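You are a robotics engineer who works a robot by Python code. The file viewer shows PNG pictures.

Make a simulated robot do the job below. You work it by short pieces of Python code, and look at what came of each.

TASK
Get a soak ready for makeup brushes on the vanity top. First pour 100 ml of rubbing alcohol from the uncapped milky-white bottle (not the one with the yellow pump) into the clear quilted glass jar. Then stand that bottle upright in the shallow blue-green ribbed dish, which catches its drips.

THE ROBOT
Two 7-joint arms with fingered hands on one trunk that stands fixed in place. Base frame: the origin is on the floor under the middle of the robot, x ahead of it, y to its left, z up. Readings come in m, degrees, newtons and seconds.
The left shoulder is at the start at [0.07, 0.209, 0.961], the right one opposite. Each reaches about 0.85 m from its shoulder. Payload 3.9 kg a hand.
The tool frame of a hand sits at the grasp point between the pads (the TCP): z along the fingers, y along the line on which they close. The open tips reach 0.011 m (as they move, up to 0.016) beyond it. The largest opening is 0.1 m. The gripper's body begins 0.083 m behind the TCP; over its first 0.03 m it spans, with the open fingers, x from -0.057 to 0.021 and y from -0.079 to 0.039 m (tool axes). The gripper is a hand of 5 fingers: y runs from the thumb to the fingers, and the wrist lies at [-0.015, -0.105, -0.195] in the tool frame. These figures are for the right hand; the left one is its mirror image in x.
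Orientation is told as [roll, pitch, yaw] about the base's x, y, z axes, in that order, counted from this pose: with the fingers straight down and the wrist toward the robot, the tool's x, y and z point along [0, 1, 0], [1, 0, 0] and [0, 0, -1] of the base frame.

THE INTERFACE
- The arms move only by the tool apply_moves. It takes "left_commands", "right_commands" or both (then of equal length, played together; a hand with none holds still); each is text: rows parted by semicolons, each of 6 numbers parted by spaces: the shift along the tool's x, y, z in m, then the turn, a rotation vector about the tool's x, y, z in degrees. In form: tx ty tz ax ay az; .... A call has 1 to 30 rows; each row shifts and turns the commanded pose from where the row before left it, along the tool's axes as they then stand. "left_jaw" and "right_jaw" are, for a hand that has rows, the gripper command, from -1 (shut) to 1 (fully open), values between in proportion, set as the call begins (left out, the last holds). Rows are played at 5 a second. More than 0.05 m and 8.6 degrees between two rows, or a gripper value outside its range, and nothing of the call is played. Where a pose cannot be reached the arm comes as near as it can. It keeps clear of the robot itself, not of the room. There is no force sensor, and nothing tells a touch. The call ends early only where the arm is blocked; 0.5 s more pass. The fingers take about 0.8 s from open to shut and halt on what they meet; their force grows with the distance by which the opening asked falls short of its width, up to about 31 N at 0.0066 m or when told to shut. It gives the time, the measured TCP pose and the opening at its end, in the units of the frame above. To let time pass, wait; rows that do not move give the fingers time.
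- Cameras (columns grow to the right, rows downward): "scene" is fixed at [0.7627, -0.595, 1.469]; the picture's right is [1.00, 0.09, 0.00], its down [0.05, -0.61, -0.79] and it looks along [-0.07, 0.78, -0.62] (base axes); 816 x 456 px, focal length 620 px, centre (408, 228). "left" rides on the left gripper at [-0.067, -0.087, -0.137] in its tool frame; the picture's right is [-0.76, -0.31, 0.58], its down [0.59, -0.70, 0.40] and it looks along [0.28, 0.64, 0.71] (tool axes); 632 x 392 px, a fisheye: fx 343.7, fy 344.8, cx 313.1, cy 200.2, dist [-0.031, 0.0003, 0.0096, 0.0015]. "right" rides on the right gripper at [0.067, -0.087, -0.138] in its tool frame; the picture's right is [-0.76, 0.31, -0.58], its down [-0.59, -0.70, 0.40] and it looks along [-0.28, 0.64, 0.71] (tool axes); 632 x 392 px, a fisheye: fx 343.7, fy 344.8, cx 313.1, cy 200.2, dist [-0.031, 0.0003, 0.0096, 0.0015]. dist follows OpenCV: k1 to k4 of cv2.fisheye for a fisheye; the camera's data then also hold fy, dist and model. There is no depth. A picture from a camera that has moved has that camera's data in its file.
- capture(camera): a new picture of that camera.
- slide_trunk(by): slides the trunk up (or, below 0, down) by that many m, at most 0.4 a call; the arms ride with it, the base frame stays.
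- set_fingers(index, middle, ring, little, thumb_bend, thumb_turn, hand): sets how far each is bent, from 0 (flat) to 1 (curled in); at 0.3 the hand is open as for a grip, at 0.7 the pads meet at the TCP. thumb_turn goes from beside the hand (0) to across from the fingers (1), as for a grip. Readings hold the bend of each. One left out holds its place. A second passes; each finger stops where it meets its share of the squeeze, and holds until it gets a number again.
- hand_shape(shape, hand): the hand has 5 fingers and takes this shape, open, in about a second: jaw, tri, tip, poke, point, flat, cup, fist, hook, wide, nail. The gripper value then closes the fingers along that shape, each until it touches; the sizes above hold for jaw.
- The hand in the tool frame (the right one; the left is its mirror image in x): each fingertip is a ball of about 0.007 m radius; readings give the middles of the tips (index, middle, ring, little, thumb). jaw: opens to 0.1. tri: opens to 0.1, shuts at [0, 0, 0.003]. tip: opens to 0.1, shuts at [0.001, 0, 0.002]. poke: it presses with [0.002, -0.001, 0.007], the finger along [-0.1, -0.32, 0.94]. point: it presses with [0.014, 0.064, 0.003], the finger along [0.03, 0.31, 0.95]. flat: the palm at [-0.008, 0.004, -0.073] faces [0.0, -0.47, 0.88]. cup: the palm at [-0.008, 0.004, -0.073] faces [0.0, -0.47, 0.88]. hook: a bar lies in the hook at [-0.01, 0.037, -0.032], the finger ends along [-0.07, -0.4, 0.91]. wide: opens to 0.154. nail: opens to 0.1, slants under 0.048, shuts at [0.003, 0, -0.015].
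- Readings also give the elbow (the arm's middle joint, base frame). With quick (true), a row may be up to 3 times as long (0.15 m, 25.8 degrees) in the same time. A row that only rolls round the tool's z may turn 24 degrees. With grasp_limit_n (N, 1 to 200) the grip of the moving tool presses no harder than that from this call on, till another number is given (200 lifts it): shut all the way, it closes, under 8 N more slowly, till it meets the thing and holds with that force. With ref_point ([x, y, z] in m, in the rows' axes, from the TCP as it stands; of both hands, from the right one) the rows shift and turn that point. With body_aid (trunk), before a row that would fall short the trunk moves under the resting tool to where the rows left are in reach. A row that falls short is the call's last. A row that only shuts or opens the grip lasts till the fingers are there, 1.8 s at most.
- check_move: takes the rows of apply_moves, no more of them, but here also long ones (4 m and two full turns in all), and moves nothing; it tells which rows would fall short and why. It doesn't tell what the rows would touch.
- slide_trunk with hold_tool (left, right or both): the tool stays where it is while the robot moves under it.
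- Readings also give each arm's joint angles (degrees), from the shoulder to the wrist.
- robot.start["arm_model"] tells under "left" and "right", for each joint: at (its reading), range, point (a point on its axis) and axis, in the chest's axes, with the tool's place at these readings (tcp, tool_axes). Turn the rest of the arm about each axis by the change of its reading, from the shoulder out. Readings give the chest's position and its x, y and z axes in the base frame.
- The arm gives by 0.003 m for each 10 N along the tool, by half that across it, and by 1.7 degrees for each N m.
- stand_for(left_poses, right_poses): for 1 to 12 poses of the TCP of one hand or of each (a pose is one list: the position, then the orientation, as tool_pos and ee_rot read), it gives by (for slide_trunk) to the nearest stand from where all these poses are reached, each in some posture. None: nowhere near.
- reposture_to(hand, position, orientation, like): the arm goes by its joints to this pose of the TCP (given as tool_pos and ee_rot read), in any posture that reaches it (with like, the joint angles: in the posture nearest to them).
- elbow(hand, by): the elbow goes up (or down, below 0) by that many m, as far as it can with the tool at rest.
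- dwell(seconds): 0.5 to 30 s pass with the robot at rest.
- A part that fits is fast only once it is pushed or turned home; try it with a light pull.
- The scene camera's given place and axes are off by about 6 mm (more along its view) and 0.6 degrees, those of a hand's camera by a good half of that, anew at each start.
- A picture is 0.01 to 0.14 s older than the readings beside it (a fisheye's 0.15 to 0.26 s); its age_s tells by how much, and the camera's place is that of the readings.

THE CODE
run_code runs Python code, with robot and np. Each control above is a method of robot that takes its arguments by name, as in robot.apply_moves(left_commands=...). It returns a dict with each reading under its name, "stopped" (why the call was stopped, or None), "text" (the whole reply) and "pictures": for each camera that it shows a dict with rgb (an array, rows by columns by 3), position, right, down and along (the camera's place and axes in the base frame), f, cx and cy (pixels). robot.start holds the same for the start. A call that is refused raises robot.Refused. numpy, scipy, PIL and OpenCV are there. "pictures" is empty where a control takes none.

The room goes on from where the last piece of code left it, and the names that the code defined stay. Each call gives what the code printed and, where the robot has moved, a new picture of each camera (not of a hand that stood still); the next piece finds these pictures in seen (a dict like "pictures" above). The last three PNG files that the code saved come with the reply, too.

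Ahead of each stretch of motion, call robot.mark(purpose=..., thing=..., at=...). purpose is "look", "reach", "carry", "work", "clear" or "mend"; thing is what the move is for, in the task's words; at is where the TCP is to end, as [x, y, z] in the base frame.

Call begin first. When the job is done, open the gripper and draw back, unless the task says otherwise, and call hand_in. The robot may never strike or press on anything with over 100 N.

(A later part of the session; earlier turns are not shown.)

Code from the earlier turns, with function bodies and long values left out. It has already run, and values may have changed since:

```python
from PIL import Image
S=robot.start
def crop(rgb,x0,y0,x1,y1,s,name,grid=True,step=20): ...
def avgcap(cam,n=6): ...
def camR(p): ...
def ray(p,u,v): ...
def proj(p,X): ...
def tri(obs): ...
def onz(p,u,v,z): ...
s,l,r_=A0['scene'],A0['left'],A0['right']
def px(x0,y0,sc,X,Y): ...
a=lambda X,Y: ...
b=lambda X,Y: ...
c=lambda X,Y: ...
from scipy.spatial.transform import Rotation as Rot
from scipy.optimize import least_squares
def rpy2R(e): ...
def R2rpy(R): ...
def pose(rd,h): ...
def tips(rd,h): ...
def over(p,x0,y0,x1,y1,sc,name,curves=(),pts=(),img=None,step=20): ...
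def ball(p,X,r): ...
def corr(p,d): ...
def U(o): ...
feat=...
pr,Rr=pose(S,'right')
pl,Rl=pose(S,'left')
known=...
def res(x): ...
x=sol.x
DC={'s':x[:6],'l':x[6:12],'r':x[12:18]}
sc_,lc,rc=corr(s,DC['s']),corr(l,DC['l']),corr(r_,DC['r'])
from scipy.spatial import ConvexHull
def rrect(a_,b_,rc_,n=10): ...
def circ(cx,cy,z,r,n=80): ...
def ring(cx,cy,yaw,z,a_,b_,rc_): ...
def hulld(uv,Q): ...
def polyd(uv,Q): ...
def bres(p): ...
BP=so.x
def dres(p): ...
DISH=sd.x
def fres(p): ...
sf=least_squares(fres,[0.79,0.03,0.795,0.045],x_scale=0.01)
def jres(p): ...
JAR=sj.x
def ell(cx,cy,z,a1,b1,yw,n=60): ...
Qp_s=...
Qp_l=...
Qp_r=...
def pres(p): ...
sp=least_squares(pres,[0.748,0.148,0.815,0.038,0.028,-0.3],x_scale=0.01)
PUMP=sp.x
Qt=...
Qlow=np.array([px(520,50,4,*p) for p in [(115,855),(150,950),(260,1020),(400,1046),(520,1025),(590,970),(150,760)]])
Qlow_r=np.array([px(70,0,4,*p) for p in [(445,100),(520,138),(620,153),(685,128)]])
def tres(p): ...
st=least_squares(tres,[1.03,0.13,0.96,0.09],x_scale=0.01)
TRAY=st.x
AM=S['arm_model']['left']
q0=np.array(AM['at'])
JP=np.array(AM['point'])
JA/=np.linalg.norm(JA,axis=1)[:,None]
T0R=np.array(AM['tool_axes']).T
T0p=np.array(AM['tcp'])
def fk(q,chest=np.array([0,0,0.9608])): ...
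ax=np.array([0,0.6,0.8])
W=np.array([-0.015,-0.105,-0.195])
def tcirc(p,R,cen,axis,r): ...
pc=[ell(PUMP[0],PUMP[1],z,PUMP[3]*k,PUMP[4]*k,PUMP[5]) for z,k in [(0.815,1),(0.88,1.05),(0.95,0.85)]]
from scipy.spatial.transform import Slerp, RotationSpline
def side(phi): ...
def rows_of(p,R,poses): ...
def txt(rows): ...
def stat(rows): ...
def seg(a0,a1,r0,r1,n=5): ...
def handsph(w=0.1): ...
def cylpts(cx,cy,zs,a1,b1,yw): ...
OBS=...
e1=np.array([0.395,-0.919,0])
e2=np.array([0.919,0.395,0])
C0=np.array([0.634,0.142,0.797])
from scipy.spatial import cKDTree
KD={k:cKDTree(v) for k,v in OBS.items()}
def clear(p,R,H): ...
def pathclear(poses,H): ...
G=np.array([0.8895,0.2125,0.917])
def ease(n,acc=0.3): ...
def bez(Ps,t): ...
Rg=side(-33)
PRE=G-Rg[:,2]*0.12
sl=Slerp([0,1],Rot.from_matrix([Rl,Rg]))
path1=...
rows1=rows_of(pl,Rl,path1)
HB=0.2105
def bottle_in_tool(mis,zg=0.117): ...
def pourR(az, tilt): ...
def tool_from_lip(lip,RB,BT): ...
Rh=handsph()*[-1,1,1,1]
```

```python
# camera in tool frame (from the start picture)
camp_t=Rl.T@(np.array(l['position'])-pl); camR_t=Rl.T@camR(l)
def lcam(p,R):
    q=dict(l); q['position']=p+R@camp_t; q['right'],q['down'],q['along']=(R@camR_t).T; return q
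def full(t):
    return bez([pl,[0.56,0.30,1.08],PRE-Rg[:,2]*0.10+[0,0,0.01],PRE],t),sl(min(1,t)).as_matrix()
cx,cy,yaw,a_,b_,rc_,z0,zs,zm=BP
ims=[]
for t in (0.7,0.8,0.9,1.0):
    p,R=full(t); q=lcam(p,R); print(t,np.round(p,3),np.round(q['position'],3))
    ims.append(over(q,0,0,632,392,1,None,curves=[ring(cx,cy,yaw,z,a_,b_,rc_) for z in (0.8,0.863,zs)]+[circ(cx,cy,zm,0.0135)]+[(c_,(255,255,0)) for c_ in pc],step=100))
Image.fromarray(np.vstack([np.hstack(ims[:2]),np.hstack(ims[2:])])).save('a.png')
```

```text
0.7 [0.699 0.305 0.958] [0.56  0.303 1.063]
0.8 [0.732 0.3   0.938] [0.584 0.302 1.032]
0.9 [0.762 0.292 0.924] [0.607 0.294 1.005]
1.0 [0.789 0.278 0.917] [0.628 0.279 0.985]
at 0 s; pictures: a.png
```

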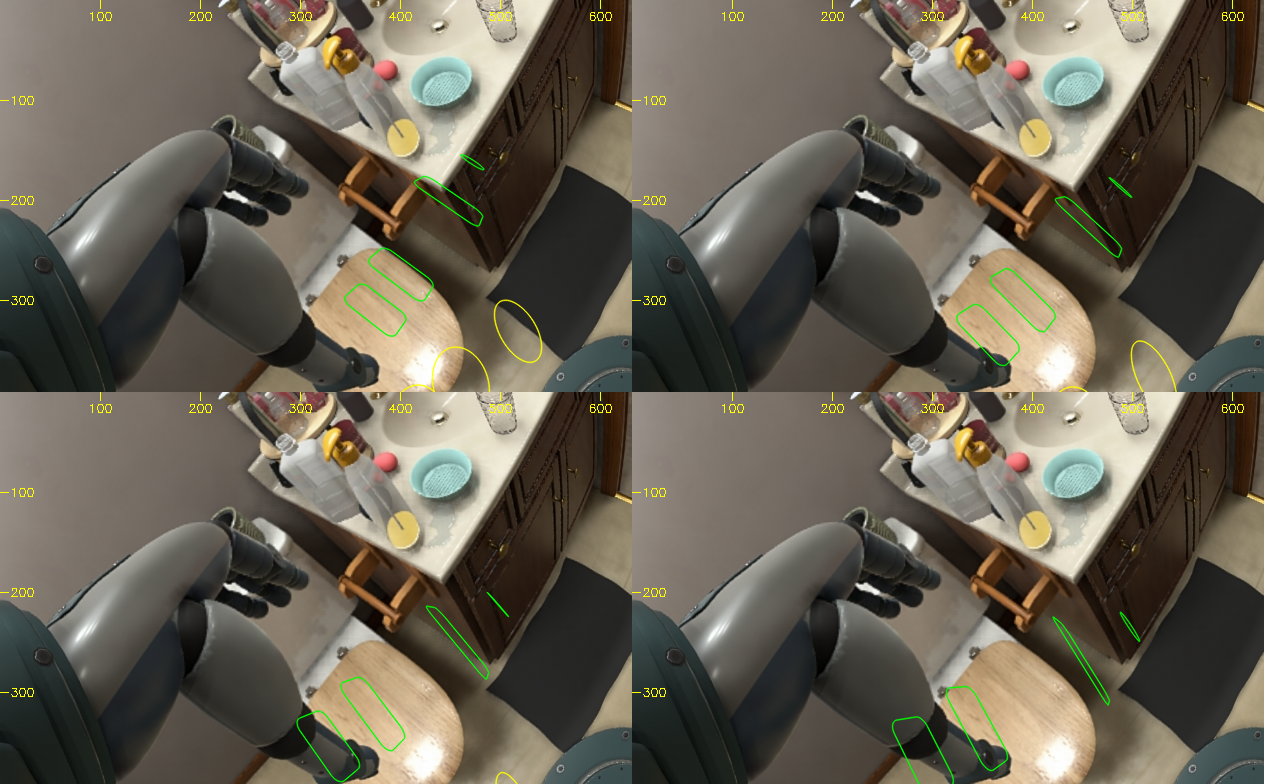

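```python
TS=0.78
path1=[full(TS*t) for t in ease(17,0.25)]
rows1=rows_of(pl,Rl,path1); print(stat(rows1),pathclear(path1,handsph()))
robot.mark(purpose='reach',thing='uncapped milky-white bottle',at=[float(v) for v in G])
rd=robot.apply_moves(left_commands=txt(rows1),left_jaw=1)
print(rd['text']); cmd=path1[-1]; print(cmd[0],R2rpy(cmd[1]))
```

```text
(17, np.float64(0.0286), np.float64(6.25)) {'pump': (0.079, 16), 'tray': (0.197, 16), 'sponge': (0.158, 16), 'pink': (0.271, 16), 'dish': (0.208, 16), 'jar': (0.385, 16), 'counter': (0.15, 16)}
time: 3.7
left_tool_pos: [0.7258, 0.2999, 0.9395]
left_ee_rot: [-70.9, -7.9, 46.0]
left_grip_width: 0.1
left_shape: jaw
left_bend: [0.3, 0.3, 0.3, 0.3, 0.3, 0.98]
left_fingertips: [[-0.0056, 0.0548, -0.0001], [0.0106, 0.0571, 0.0039], [0.0278, 0.0584, 0.0001], [0.0431, 0.0538, -0.021], [-0.0002, -0.058, 0.0033]]
left_joint angles: [106.6, 69.3, 71.9, 95.6, 18.4, 25.7, -41.4]
left_elbow: [0.1982, 0.4658, 0.9891]
right_tool_pos: [0.4872, -0.1405, 1.0898]
right_ee_rot: [0.0, 0.0, 2.0]
right_grip_width: 0.0999
right_shape: jaw
right_bend: [0.3, 0.3, 0.3, 0.3, 0.3, 0.98]
right_fingertips: [[0.0059, 0.0552, 0.0], [-0.0103, 0.0573, 0.0046], [-0.0276, 0.0566, -0.0004], [-0.0426, 0.0532, -0.0208], [0.0002, -0.0579, 0.0032]]
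right_joint angles: [159.1, 43.7, 61.2, 99.1, 83.1, 96.9, -163.2]
right_elbow: [0.1643, -0.3911, 1.1646]
left joints allow a turn about the tool's z of: [20.0, -130.0]
trunk travel left (down, up): [-0.603, 0.237]
chest position: [-0.001, -0.0006, 0.9621]
chest axes: [[1.0, 0.0, -0.0001], [0.0, 1.0, 0.0], [0.0001, 0.0, 1.0]]
[0.72563403 0.30163518 0.94159406] [-71.06303854  -7.74901038  46.20292764]
at 4 s; pictures: scene, left
```

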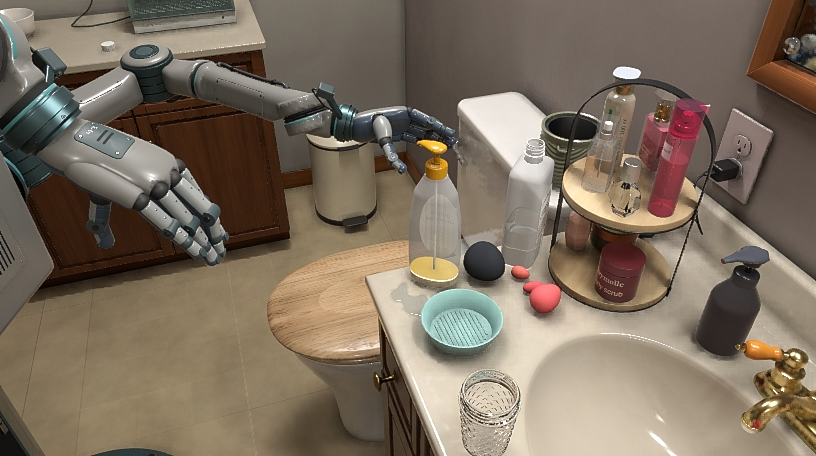

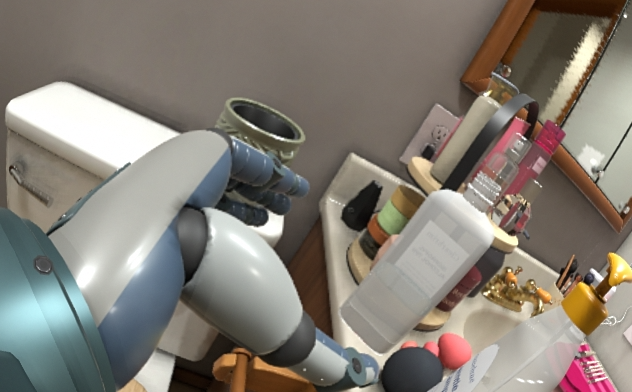

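```python
l1=avgcap('left',10); s1=avgcap('scene',4); rd1=robot.capture(camera='scene')
print({k:rd1.get(k) for k in ('time','left_tool_pos','left_ee_rot')}, l1['position'],l1['sd'])
l1c=corr(l1,DC['l'])
cv=[ring(cx,cy,yaw,z,a_,b_,rc_) for z in (z0+0.002,zs)]+[(ring(cx,cy,yaw,z0+0.063,a_-0.001,b_-0.001,rc_),(255,0,0)),circ(cx,cy,zm,0.0135)]
over(l1c,330,160,520,365,6,'a.png',curves=cv)
def stretch(img,lo,hi): return np.clip((img.astype(np.float32)-lo)/(hi-lo)*255,0,255).astype(np.uint8)
crop(stretch(l1['f32'],90,230),330,160,520,365,6,'b.png')
over(sc_,300,70,480,190,6,'c.png',curves=[ball(sc_,X,0.007) for X in tips(rd,'left')],img=s1['rgb'])
```

```text
{'time': None, 'left_tool_pos': None, 'left_ee_rot': None} [0.5806 0.3016 1.0362] 4.5237966
at 4 s; pictures: a.png, b.png, c.png
```

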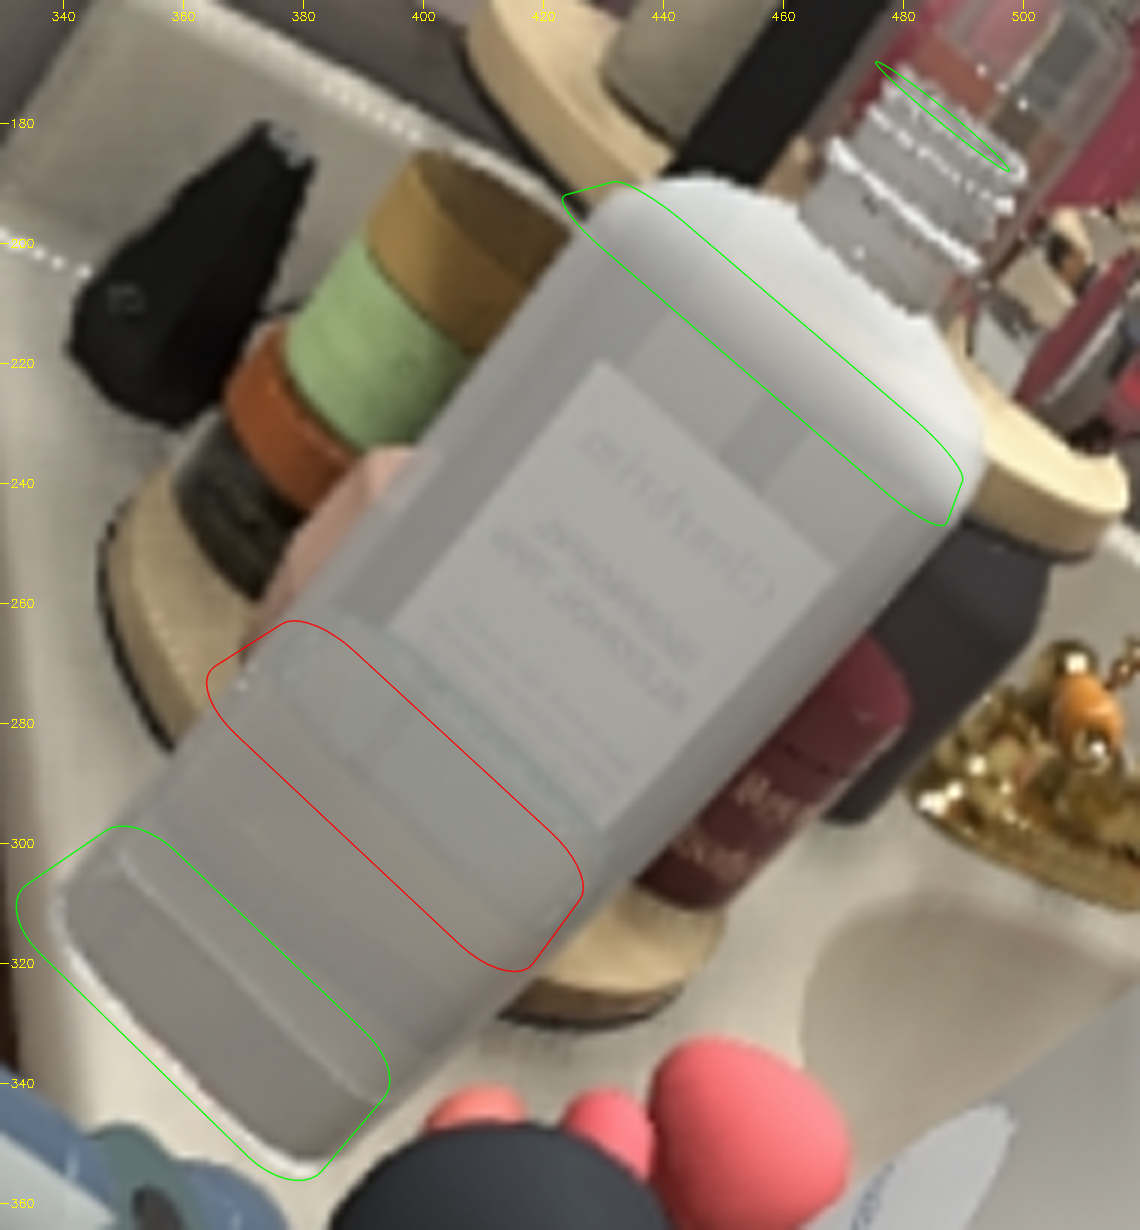

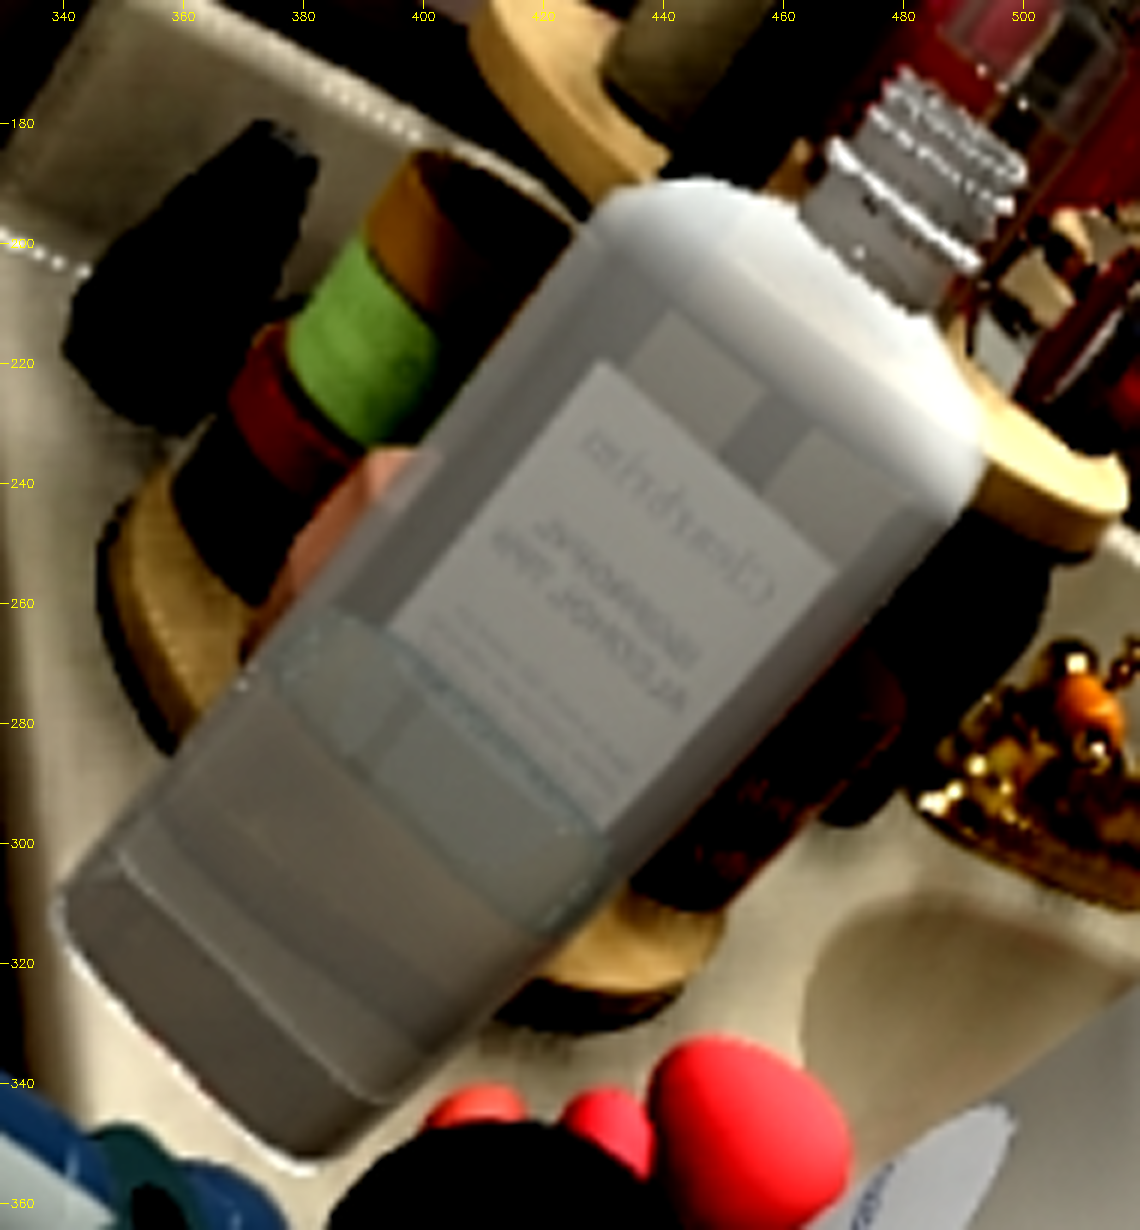

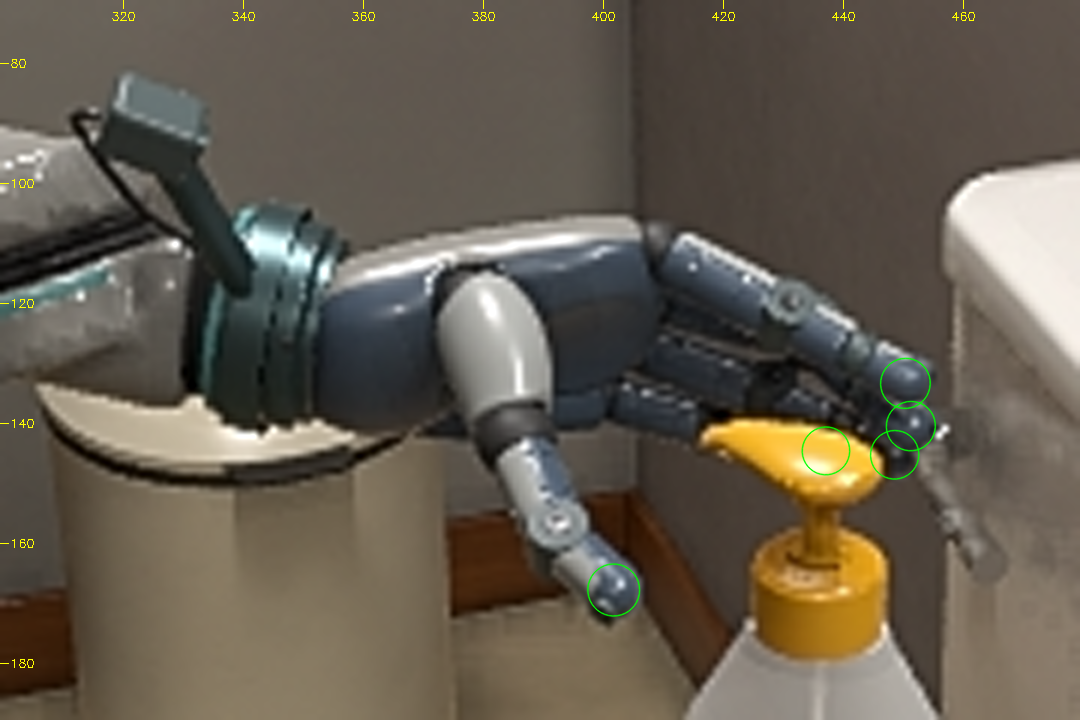

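```python
from scipy.ndimage import map_coordinates, gaussian_filter
def section(a_,b_,rc_,n=10): return rrect(a_,b_,min(rc_,a_,b_),n)
def bottle_pts(g,inset=0.0):
    a_,b_,rc_,hs,hn,pw=g  # half sizes, corner, shoulder start, neck start, shoulder fullness
    rn=0.0132; out=[]
    for z,d in ((0,0.005),(0.0015,0.0015),(0.005,0)):
        P=section(a_-d-inset,b_-d-inset,rc_-inset); out.append(np.c_[P,np.full(len(P),z)])
    for t in np.linspace(0,1,9):
        k=(1-t**pw); A_=rn+(a_-rn)*k; B_=rn+(b_-rn)*k; C_=rn+(rc_-rn)*k
        P=section(A_-inset,B_-inset,C_-inset); out.append(np.c_[P,np.full(len(P),hs+(hn-hs)*t)])
    return out
def Rz(t): return Rot.from_rotvec([0,0,t]).as_matrix()
def edge_obs(cam,img,Pw,mask,rng=2.5,stepp=3):
    uv=proj(cam,Pw); h=ConvexHull(uv); V=uv[h.vertices]; V=np.vstack([V,V[:1]])
    d=np.r_[0,np.cumsum(np.linalg.norm(np.diff(V,axis=0),axis=1))]; out=[]
    g=gaussian_filter(img.astype(np.float32),(0.5,0.5,0))
    for t in np.arange(1,d[-1]-1,stepp):
        f=lambda t:np.array([np.interp(t,d,V[:,0]),np.interp(t,d,V[:,1])])
        p=f(t); tg=f(t+1)-f(t-1); tg/=np.linalg.norm(tg); n=np.array([tg[1],-tg[0]])
        if not mask(p): continue
        o=np.arange(-rng-0.5,rng+0.51,0.1); prof=0
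        for k in (-1,0,1):
            Q=p+o[:,None]*n+k*tg; prof=prof+np.stack([map_coordinates(g[...,ch],[Q[:,1],Q[:,0]],order=1) for ch in range(3)],1)/3
        gr=np.linalg.norm(prof[10:]-prof[:-10],axis=1); i=gr.argmax()
        if gr[i]>10 and 0<i<len(gr)-1: out.append(p+o[i+5]*n)
    return np.array(out)
g0=np.array([0.0375,0.0277,0.013,0.163,0.184,2.5]); bp0=np.array([0.8895,0.2115,0.799,np.radians(71.7)])
def worldpts(bp,g): return np.vstack(bottle_pts(g))@Rz(bp[3]).T+bp[:3]
m_s=lambda p: not (p[1]<160 and 521<p[0]<547) and not (p[0]<506 and p[1]>248) and not (509<p[0]<529 and p[1]>260)
m_l1=lambda p: np.hypot(p[0]-474,p[1]-203)>15
m_l=lambda p: np.hypot(p[0]-290,p[1]-55)>10 and not (p[0]>321 and p[1]<119)
feat['mouth']['l1']=px(330,160,6,962,122); feat['mouth']['s']=px(470,120,7,460,160); feat['mouth']['l']=px(265,30,9,160,168)
feat['pink']['l1']=px(330,160,6,748,1138); feat['orange']['l1']=px(330,160,6,1090,712)
known2=known+[(X,px(300,70,6,*uv)) for X,uv in zip(tips(rd,'left')[[0,1,4]],[(906,380),(911,425),(613,590)])]
names=[n for n in feat if n!='mouth']; Xf=np.array([x[18:].reshape(-1,3)[list(feat).index(n)] for n in names])
base={'s':s,'l':l,'r':r_,'l1':l1}
xx=np.r_[x[:18],np.zeros(6),bp0,g0,0.2105,Xf.ravel()]
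def cams(x): return {'s':corr(s,x[:6]),'l':corr(l,x[6:12]),'r':corr(r_,x[12:18]),'l1':corr(l1,x[6:12]+x[18:24])}
for it in range(3):
    C=cams(xx); Pw=worldpts(xx[24:28],xx[28:34])
    E={'s':edge_obs(C['s'],s['f32'],Pw,m_s,2.0),'l1':edge_obs(C['l1'],l1['f32'],Pw,m_l1,4 if it==0 else 2),'l':edge_obs(C['l'],l['f32'],Pw,m_l,2.0)}
    def res2(x):
        C=cams(x); out=[]; X=x[35:].reshape(-1,3); Pw=worldpts(x[24:28],x[28:34])
        for n,Xi in list(zip(names,X))+[('mouth',x[24:27]+[0,0,x[34]])]:
            for k,v in feat[n].items(): out+=list((proj(C[k],Xi)[0]-v)/(0.5 if n=='mouth' else 0.8))
        for Xi,v in known2: out+=list((proj(C['s'],Xi)[0]-v)/1.2)
        out+=list(x[:3]/[0.004,0.004,0.008])+list(x[3:6]/np.radians(0.45))
        for o in (6,12): out+=list(x[o:o+3]/0.0025)+list(x[o+3:o+6]/np.radians(0.27))
        out+=list(x[18:21]/0.0007)+list(x[21:24]/np.radians(0.15))+[(x[33]-2.5)/1,(x[32]-0.184)/0.003]
        for k in E: out+=list(hulld(proj(C[k],Pw),E[k])/0.7)
        return np.array(out)
    so=least_squares(res2,xx,x_scale=np.where(np.arange(len(xx))==33,1,0.01),loss='soft_l1'); xx=so.x
    print(np.round(xx[24:35],4),np.degrees(xx[27]),{k:len(E[k]) for k in E},np.sqrt(np.mean(so.fun**2)))
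cov=np.linalg.inv(so.jac.T@so.jac); print('sd',np.round(np.sqrt(np.diag(cov))[24:35],4))
for o in (0,6,12,18): print(np.round(xx[o:o+3]*1000,1),np.round(np.degrees(xx[o+3:o+6]),2))
C=cams(xx); bp=xx[24:28]; gB=xx[28:34]; HB=xx[34]
def hullcurve(cam,Pw):
    h=ConvexHull(proj(cam,Pw)); return Pw[np.r_[h.vertices,h.vertices[0]]]
def lvl(h): return ring(bp[0],bp[1],bp[3],bp[2]+h,gB[0]-0.001,gB[1]-0.001,gB[2]-0.001)
Pw=worldpts(bp,gB)
over(C['l1'],330,160,520,365,6,'a.png',curves=[hullcurve(C['l1'],Pw),(lvl(0.066),(255,0,0)),circ(bp[0],bp[1],bp[2]+HB,0.013)],img=stretch(l1['f32'],70,230))
over(C['s'],480,125,580,285,8,'b.png',curves=[hullcurve(C['s'],Pw),(lvl(0.066),(255,0,0)),circ(bp[0],bp[1],bp[2]+HB,0.013)],img=stretch(s['f32'],70,230))
```

```text
[0.8904 0.2102 0.8024 1.2419 0.0383 0.0283 0.0144 0.1549 0.1821 3.8623
 0.2099] 71.15791601340041 {'s': 64, 'l1': 133, 'l': 39} 1.6400906677541927
[0.8909 0.2099 0.8022 1.2115 0.0384 0.0282 0.0168 0.1494 0.1829 5.1189
 0.2106] 69.41596086187356 {'s': 66, 'l1': 134, 'l': 41} 0.8322360199735904
[0.8909 0.2099 0.802  1.2168 0.0383 0.0282 0.0162 0.1484 0.1826 5.4188
 0.2104] 69.71789429456294 {'s': 65, 'l1': 136, 'l': 43} 0.8440112850569038
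sd [1.30e-03 1.50e-03 1.70e-03 1.16e-02 3.00e-04 3.00e-04 1.10e-03 3.40e-03
 1.10e-03 6.81e-01 1.20e-03]
[ 7.8  1.2 -4.6] [0.36 0.14 0.47]
[-2.8 -1.6 -4. ] [-0.03 -0.04  0.26]
[2.  0.1 0.4] [-0.16  0.39  0.22]
[-0.4  0.1 -0.3] [-0.11 -0.1   0.13]
at 4 s; pictures: a.png, b.png
```

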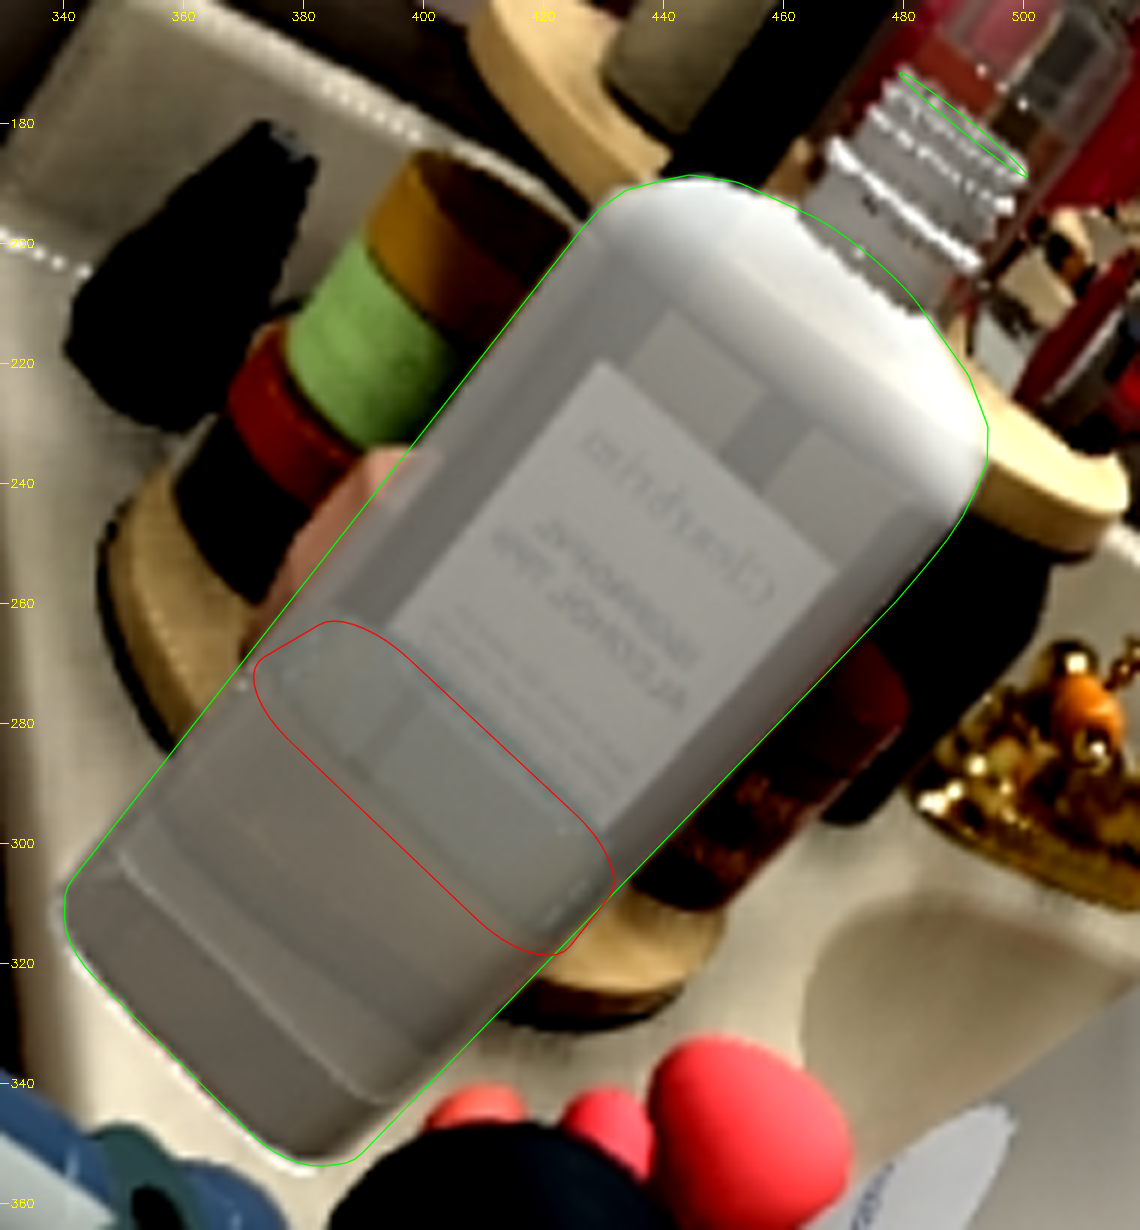

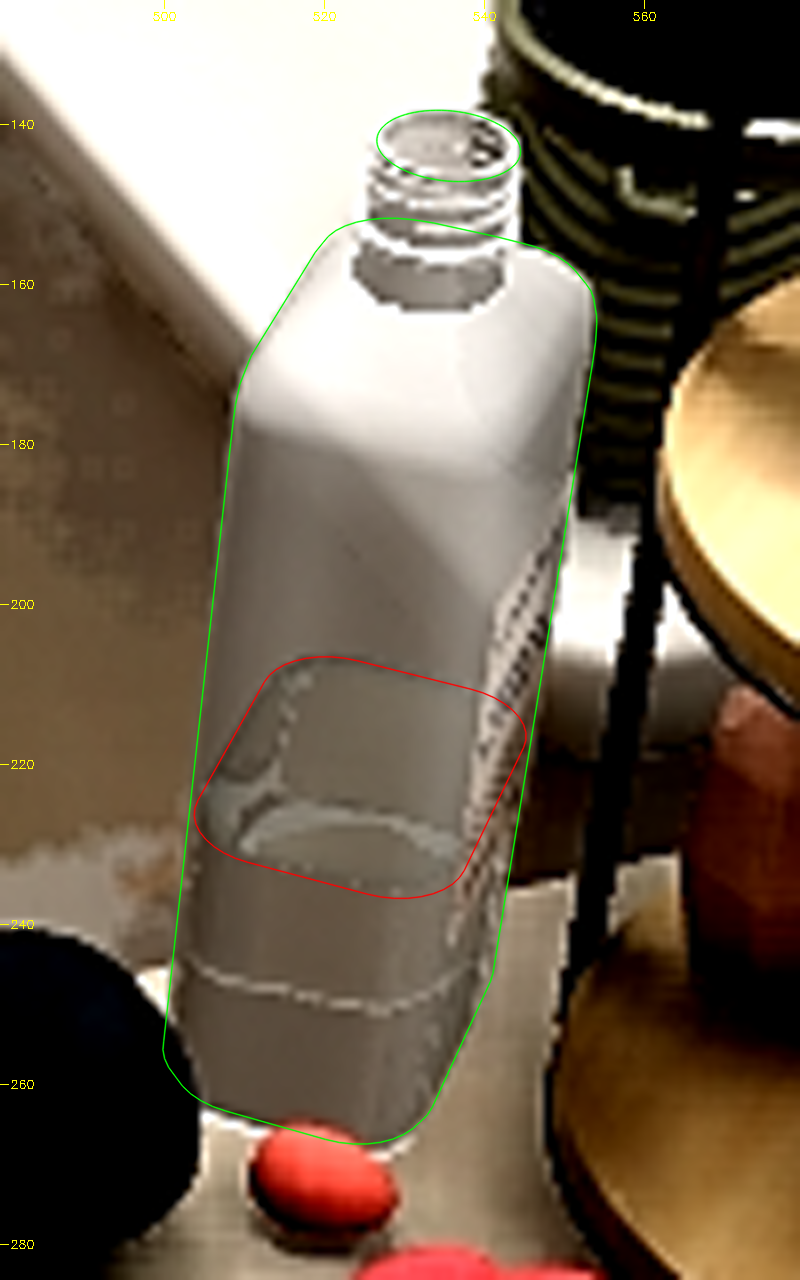

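```python
sc_=C['s']; DCl=xx[6:12].copy(); DCs=xx[:6].copy(); DCr=xx[12:18].copy(); lc=C['l']; rc=C['r']
DISH=least_squares(dres,DISH,x_scale=0.01).x; DFL=least_squares(fres,sf.x,x_scale=0.01).x; JAR=least_squares(jres,JAR,x_scale=0.01).x
print(DISH,DFL,JAR)
G=np.array([bp[0],bp[1],bp[2]+0.117])+Rg[:,2]*0.001
p,R=pose(rd,'left')
sl2=Slerp([0,1],Rot.from_matrix([R,Rg]))
def sm(t): t=np.clip(t,0,1); return t*t*(3-2*t)
path2=[(bez([p,p+[0.045,-0.005,-0.022],G-Rg[:,2]*0.10,G],t),sl2(np.sin(min(1,t/0.6)*np.pi/2)).as_matrix()) for t in ease(16,0.3)]
rows2=rows_of(p,R,path2); print(stat(rows2),pathclear(path2,handsph()))
OBS['bottle']=np.vstack([ring(bp[0],bp[1],bp[3],z,*gB[:3]) for z in np.arange(0.8,0.98,0.004)]); kb=cKDTree(OBS['bottle'])
H=handsph(); print([round(float((kb.query(P+H[:,:3]@Q.T)[0]-H[:,3]).min()),4) for P,Q in path2])
ck=robot.check_move(left_commands=txt(rows2))['text']; print(ck)
if ck.startswith('every row'):
    robot.mark(purpose='reach',thing='uncapped milky-white bottle',at=[float(v) for v in G])
    rd=robot.apply_moves(left_commands=txt(rows2))
    print(rd['text']); print(G,R2rpy(Rg))
```

```text
[0.79334616 0.02910131 0.82911399 0.05838292] [0.79356936 0.02863378 0.80257347 0.04446579] [ 0.82518432 -0.15004317  0.89399101  0.03311457  0.79948967  0.02786183
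  0.03441226]
(16, np.float64(0.0216), np.float64(4.59)) {'pump': (0.019, 15), 'tray': (0.019, 15), 'sponge': (0.052, 15), 'pink': (0.101, 15), 'dish': (0.118, 15), 'jar': (0.267, 15), 'counter': (0.066, 15)}
[0.1314, 0.1298, 0.1261, 0.1196, 0.1102, 0.0996, 0.0876, 0.0744, 0.0596, 0.044, 0.0284, 0.0162, 0.0085, 0.0082, 0.0075, 0.0075]
every row is in reach
left fingertips at the last pose, as now bent (base frame): [[0.921, 0.256, 0.926], [0.926, 0.256, 0.909], [0.923, 0.259, 0.892], [0.903, 0.267, 0.877], [0.863, 0.16, 0.92]]
time: 7.2
left_tool_pos: [0.892, 0.2088, 0.9185]
left_ee_rot: [-90.3, 0.2, 57.1]
left_grip_width: 0.1
left_shape: jaw
left_bend: [0.3, 0.3, 0.3, 0.3, 0.3, 0.98]
left_fingertips: [[-0.0056, 0.0548, -0.0001], [0.0106, 0.0571, 0.0039], [0.0278, 0.0584, 0.0001], [0.0431, 0.0538, -0.021], [-0.0002, -0.058, 0.0033]]
left_joint angles: [83.7, 24.5, 92.5, 42.3, -21.2, 25.8, 5.6]
left_elbow: [0.343, 0.2984, 0.9318]
right_tool_pos: [0.4871, -0.1405, 1.0898]
right_ee_rot: [0.0, 0.0, 2.0]
right_grip_width: 0.0999
right_shape: jaw
right_bend: [0.3, 0.3, 0.3, 0.3, 0.3, 0.98]
right_fingertips: [[0.0059, 0.0552, 0.0], [-0.0103, 0.0573, 0.0046], [-0.0276, 0.0566, -0.0004], [-0.0426, 0.0532, -0.0208], [0.0002, -0.0579, 0.0032]]
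right_joint angles: [159.1, 43.6, 61.3, 98.9, 83.1, 96.9, -163.3]
right_elbow: [0.1643, -0.3911, 1.1646]
left joints allow a turn about the tool's z of: [30.0, -60.0]
trunk travel left (down, up): [-0.603, 0.237]
chest position: [-0.0, 0.0003, 0.9608]
chest axes: [[1.0, 0.0, 0.0], [0.0, 1.0, 0.0], [0.0, 0.0, 1.0]]
[0.89170234 0.2093858  0.9190318 ] [-90.   0.  57.]
at 7 s; pictures: scene, left
```

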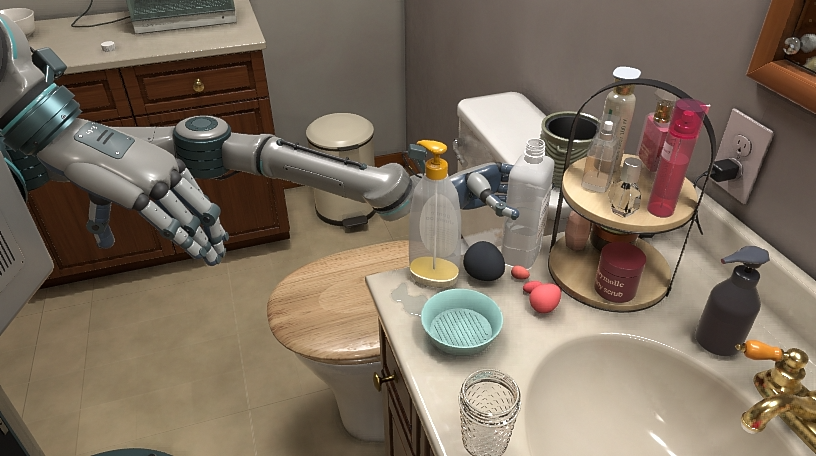

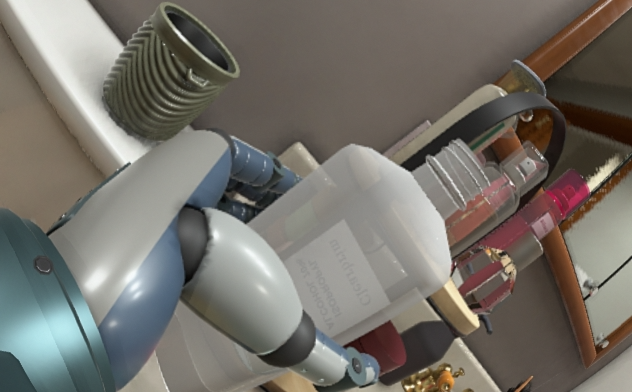

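```python
l2=avgcap('left',10); s2=avgcap('scene',4); l2c=corr(l2,DCl); rd_g=rd
Pw=worldpts(bp,gB)
cvs=[hullcurve(l2c,Pw),(lvl(0.0665),(255,0,0)),circ(bp[0],bp[1],bp[2]+HB,0.013)]+[(ball(l2c,X,0.007),(255,255,0)) for X in tips(rd,'left')]
vert=[np.linspace(ring(bp[0],bp[1],bp[3],0.81,*gB[:3])[i],ring(bp[0],bp[1],bp[3],0.95,*gB[:3])[i],20) for i in (4,24)]
over(l2c,130,110,530,392,3,'a.png',curves=cvs[1:]+[r+0 for r in [rr@Rz(bp[3]).T+bp[:3] for rr in bottle_pts(gB)[3::2]]])
crop(l2['rgb'],320,120,510,310,6,'b.png')
over(sc_,400,125,580,285,6,'c.png',curves=[ball(sc_,X,0.007) for X in tips(rd,'left')],img=s2['rgb'])
```

```text
at 7 s; pictures: a.png, b.png, c.png
```

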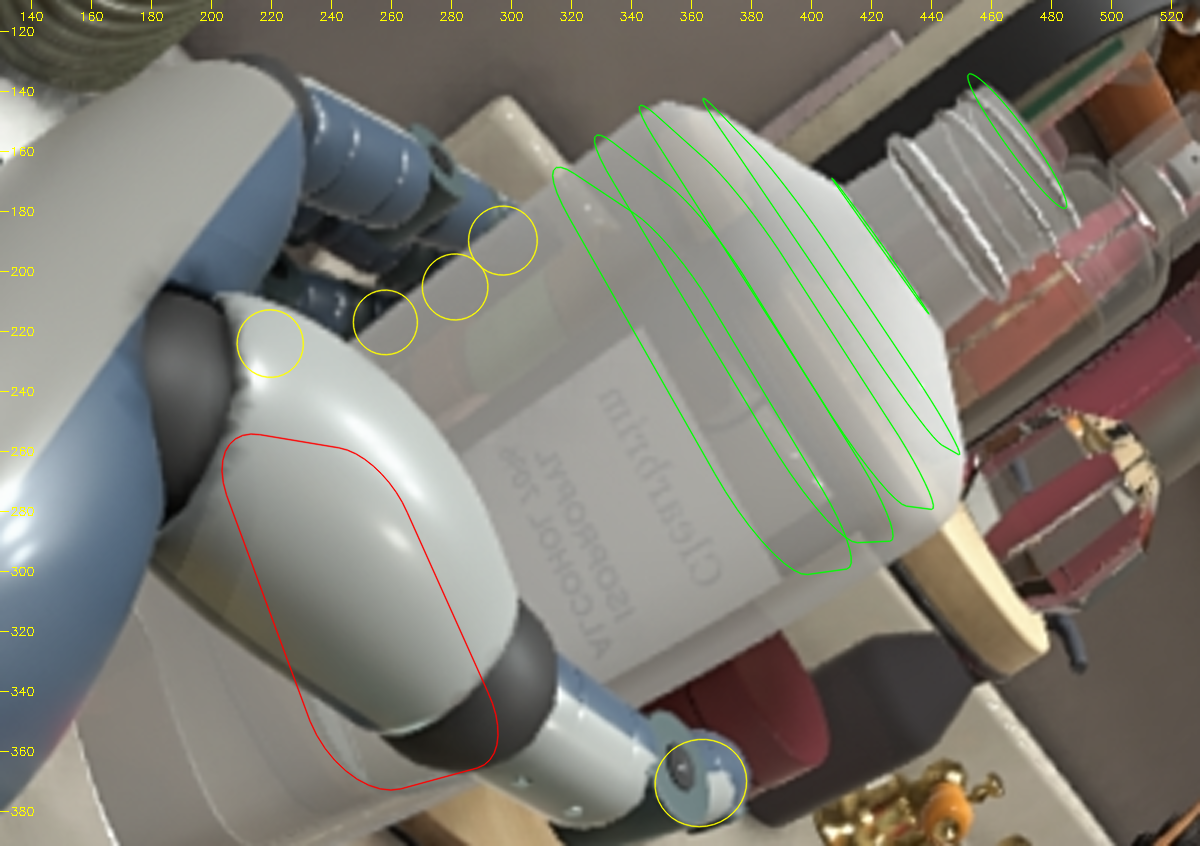

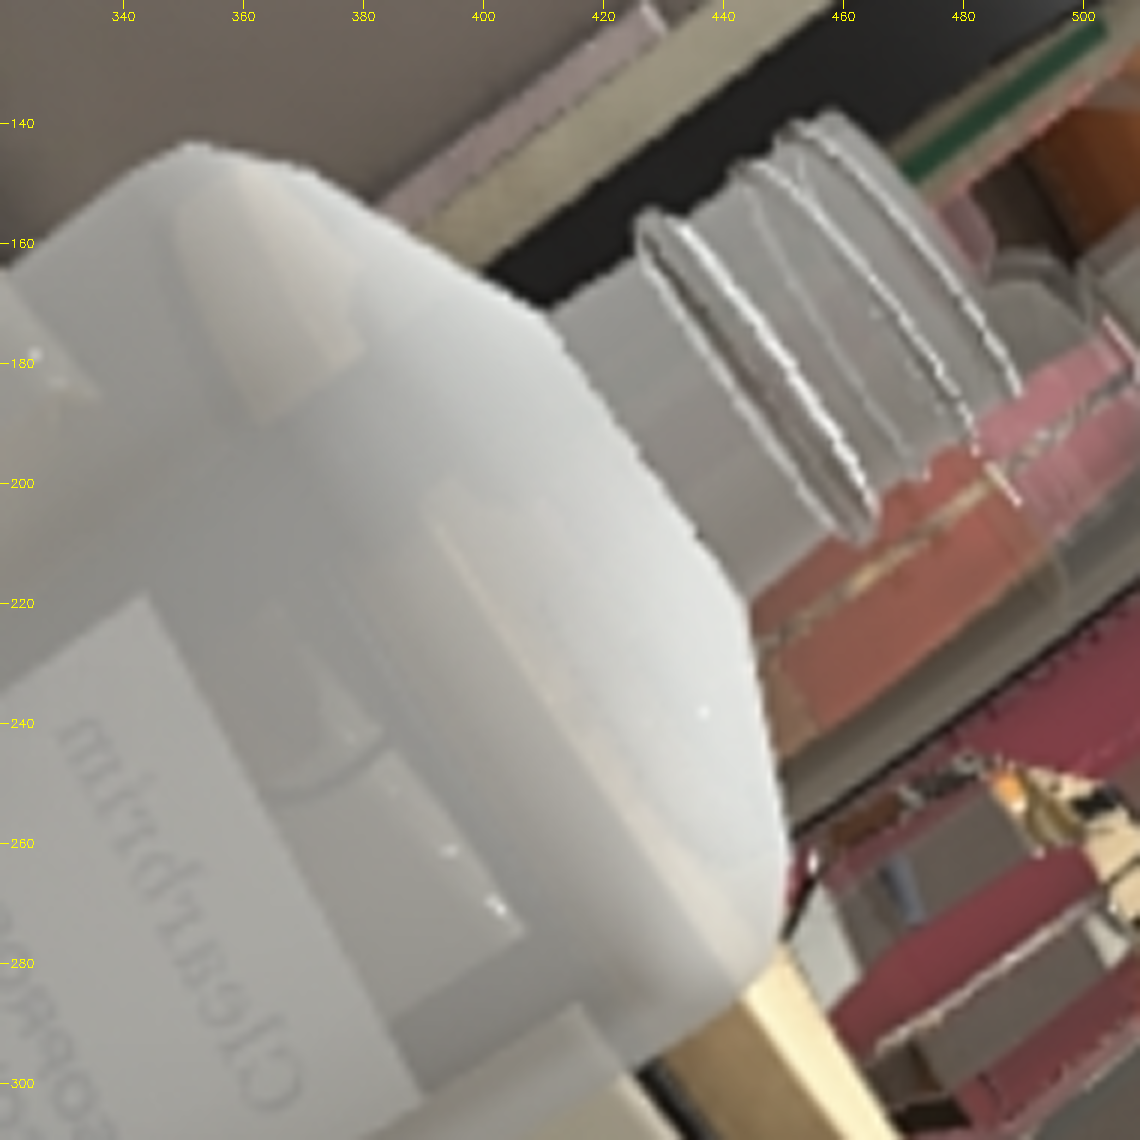

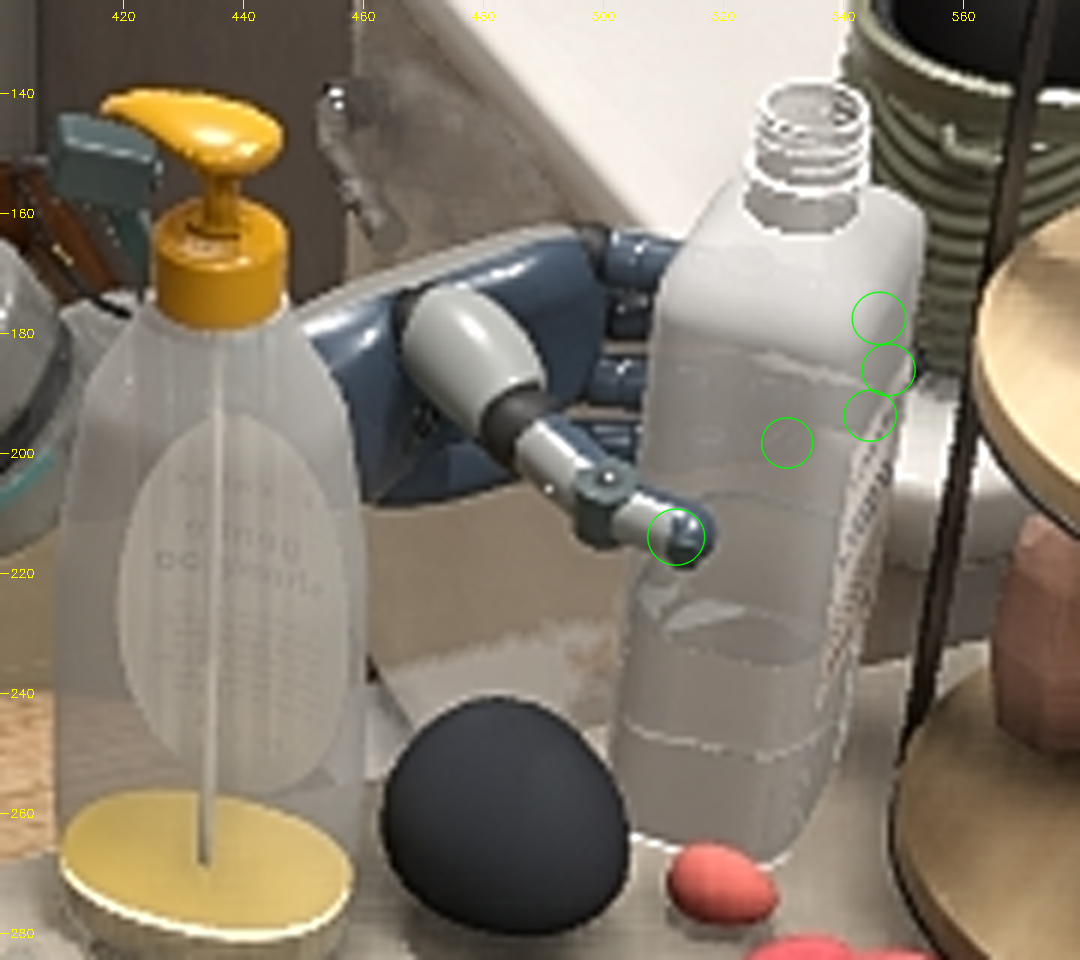

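```python
rd=robot.apply_moves(left_commands='0 0 0 0 0 0',left_jaw=-1,grasp_limit_n=18)
print('\n'.join(t for t in rd['text'].split('\n') if not t.startswith('right')))
l3=avgcap('left',10); s3=avgcap('scene',4); l3c=corr(l3,DCl); rd_c=rd
over(l3c,130,110,530,392,3,'a.png',curves=[circ(bp[0],bp[1],bp[2]+HB,0.013)]+[(ball(l3c,X,0.007),(255,255,0)) for X in tips(rd,'left')])
over(sc_,440,125,580,285,6,'c.png',curves=[hullcurve(sc_,Pw)]+[(ball(sc_,X,0.007),(255,255,0)) for X in tips(rd,'left')],img=s3['rgb'])
```

```text
time: 8.9
left_tool_pos: [0.8914, 0.2106, 0.9201]
left_ee_rot: [-90.2, 0.4, 57.1]
left_grip_width: 0.0752
left_shape: jaw
left_bend: [0.42, 0.42, 0.43, 0.45, 0.38, 0.99]
left_fingertips: [[-0.0054, 0.0417, 0.004], [0.0108, 0.0436, 0.0034], [0.0266, 0.0404, 0.0], [0.0439, 0.0412, -0.0152], [0.0, -0.048, 0.0034]]
left_joint angles: [83.7, 24.6, 92.4, 42.3, -21.2, 25.9, 5.6]
left_elbow: [0.3436, 0.3002, 0.9337]
left joints allow a turn about the tool's z of: [30.0, -60.0]
trunk travel left (down, up): [-0.603, 0.237]
chest position: [-0.0, 0.0004, 0.9608]
chest axes: [[1.0, 0.0001, 0.0], [-0.0001, 1.0, -0.0002], [0.0, 0.0002, 1.0]]
at 9 s; pictures: scene, left, a.png, c.png
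```

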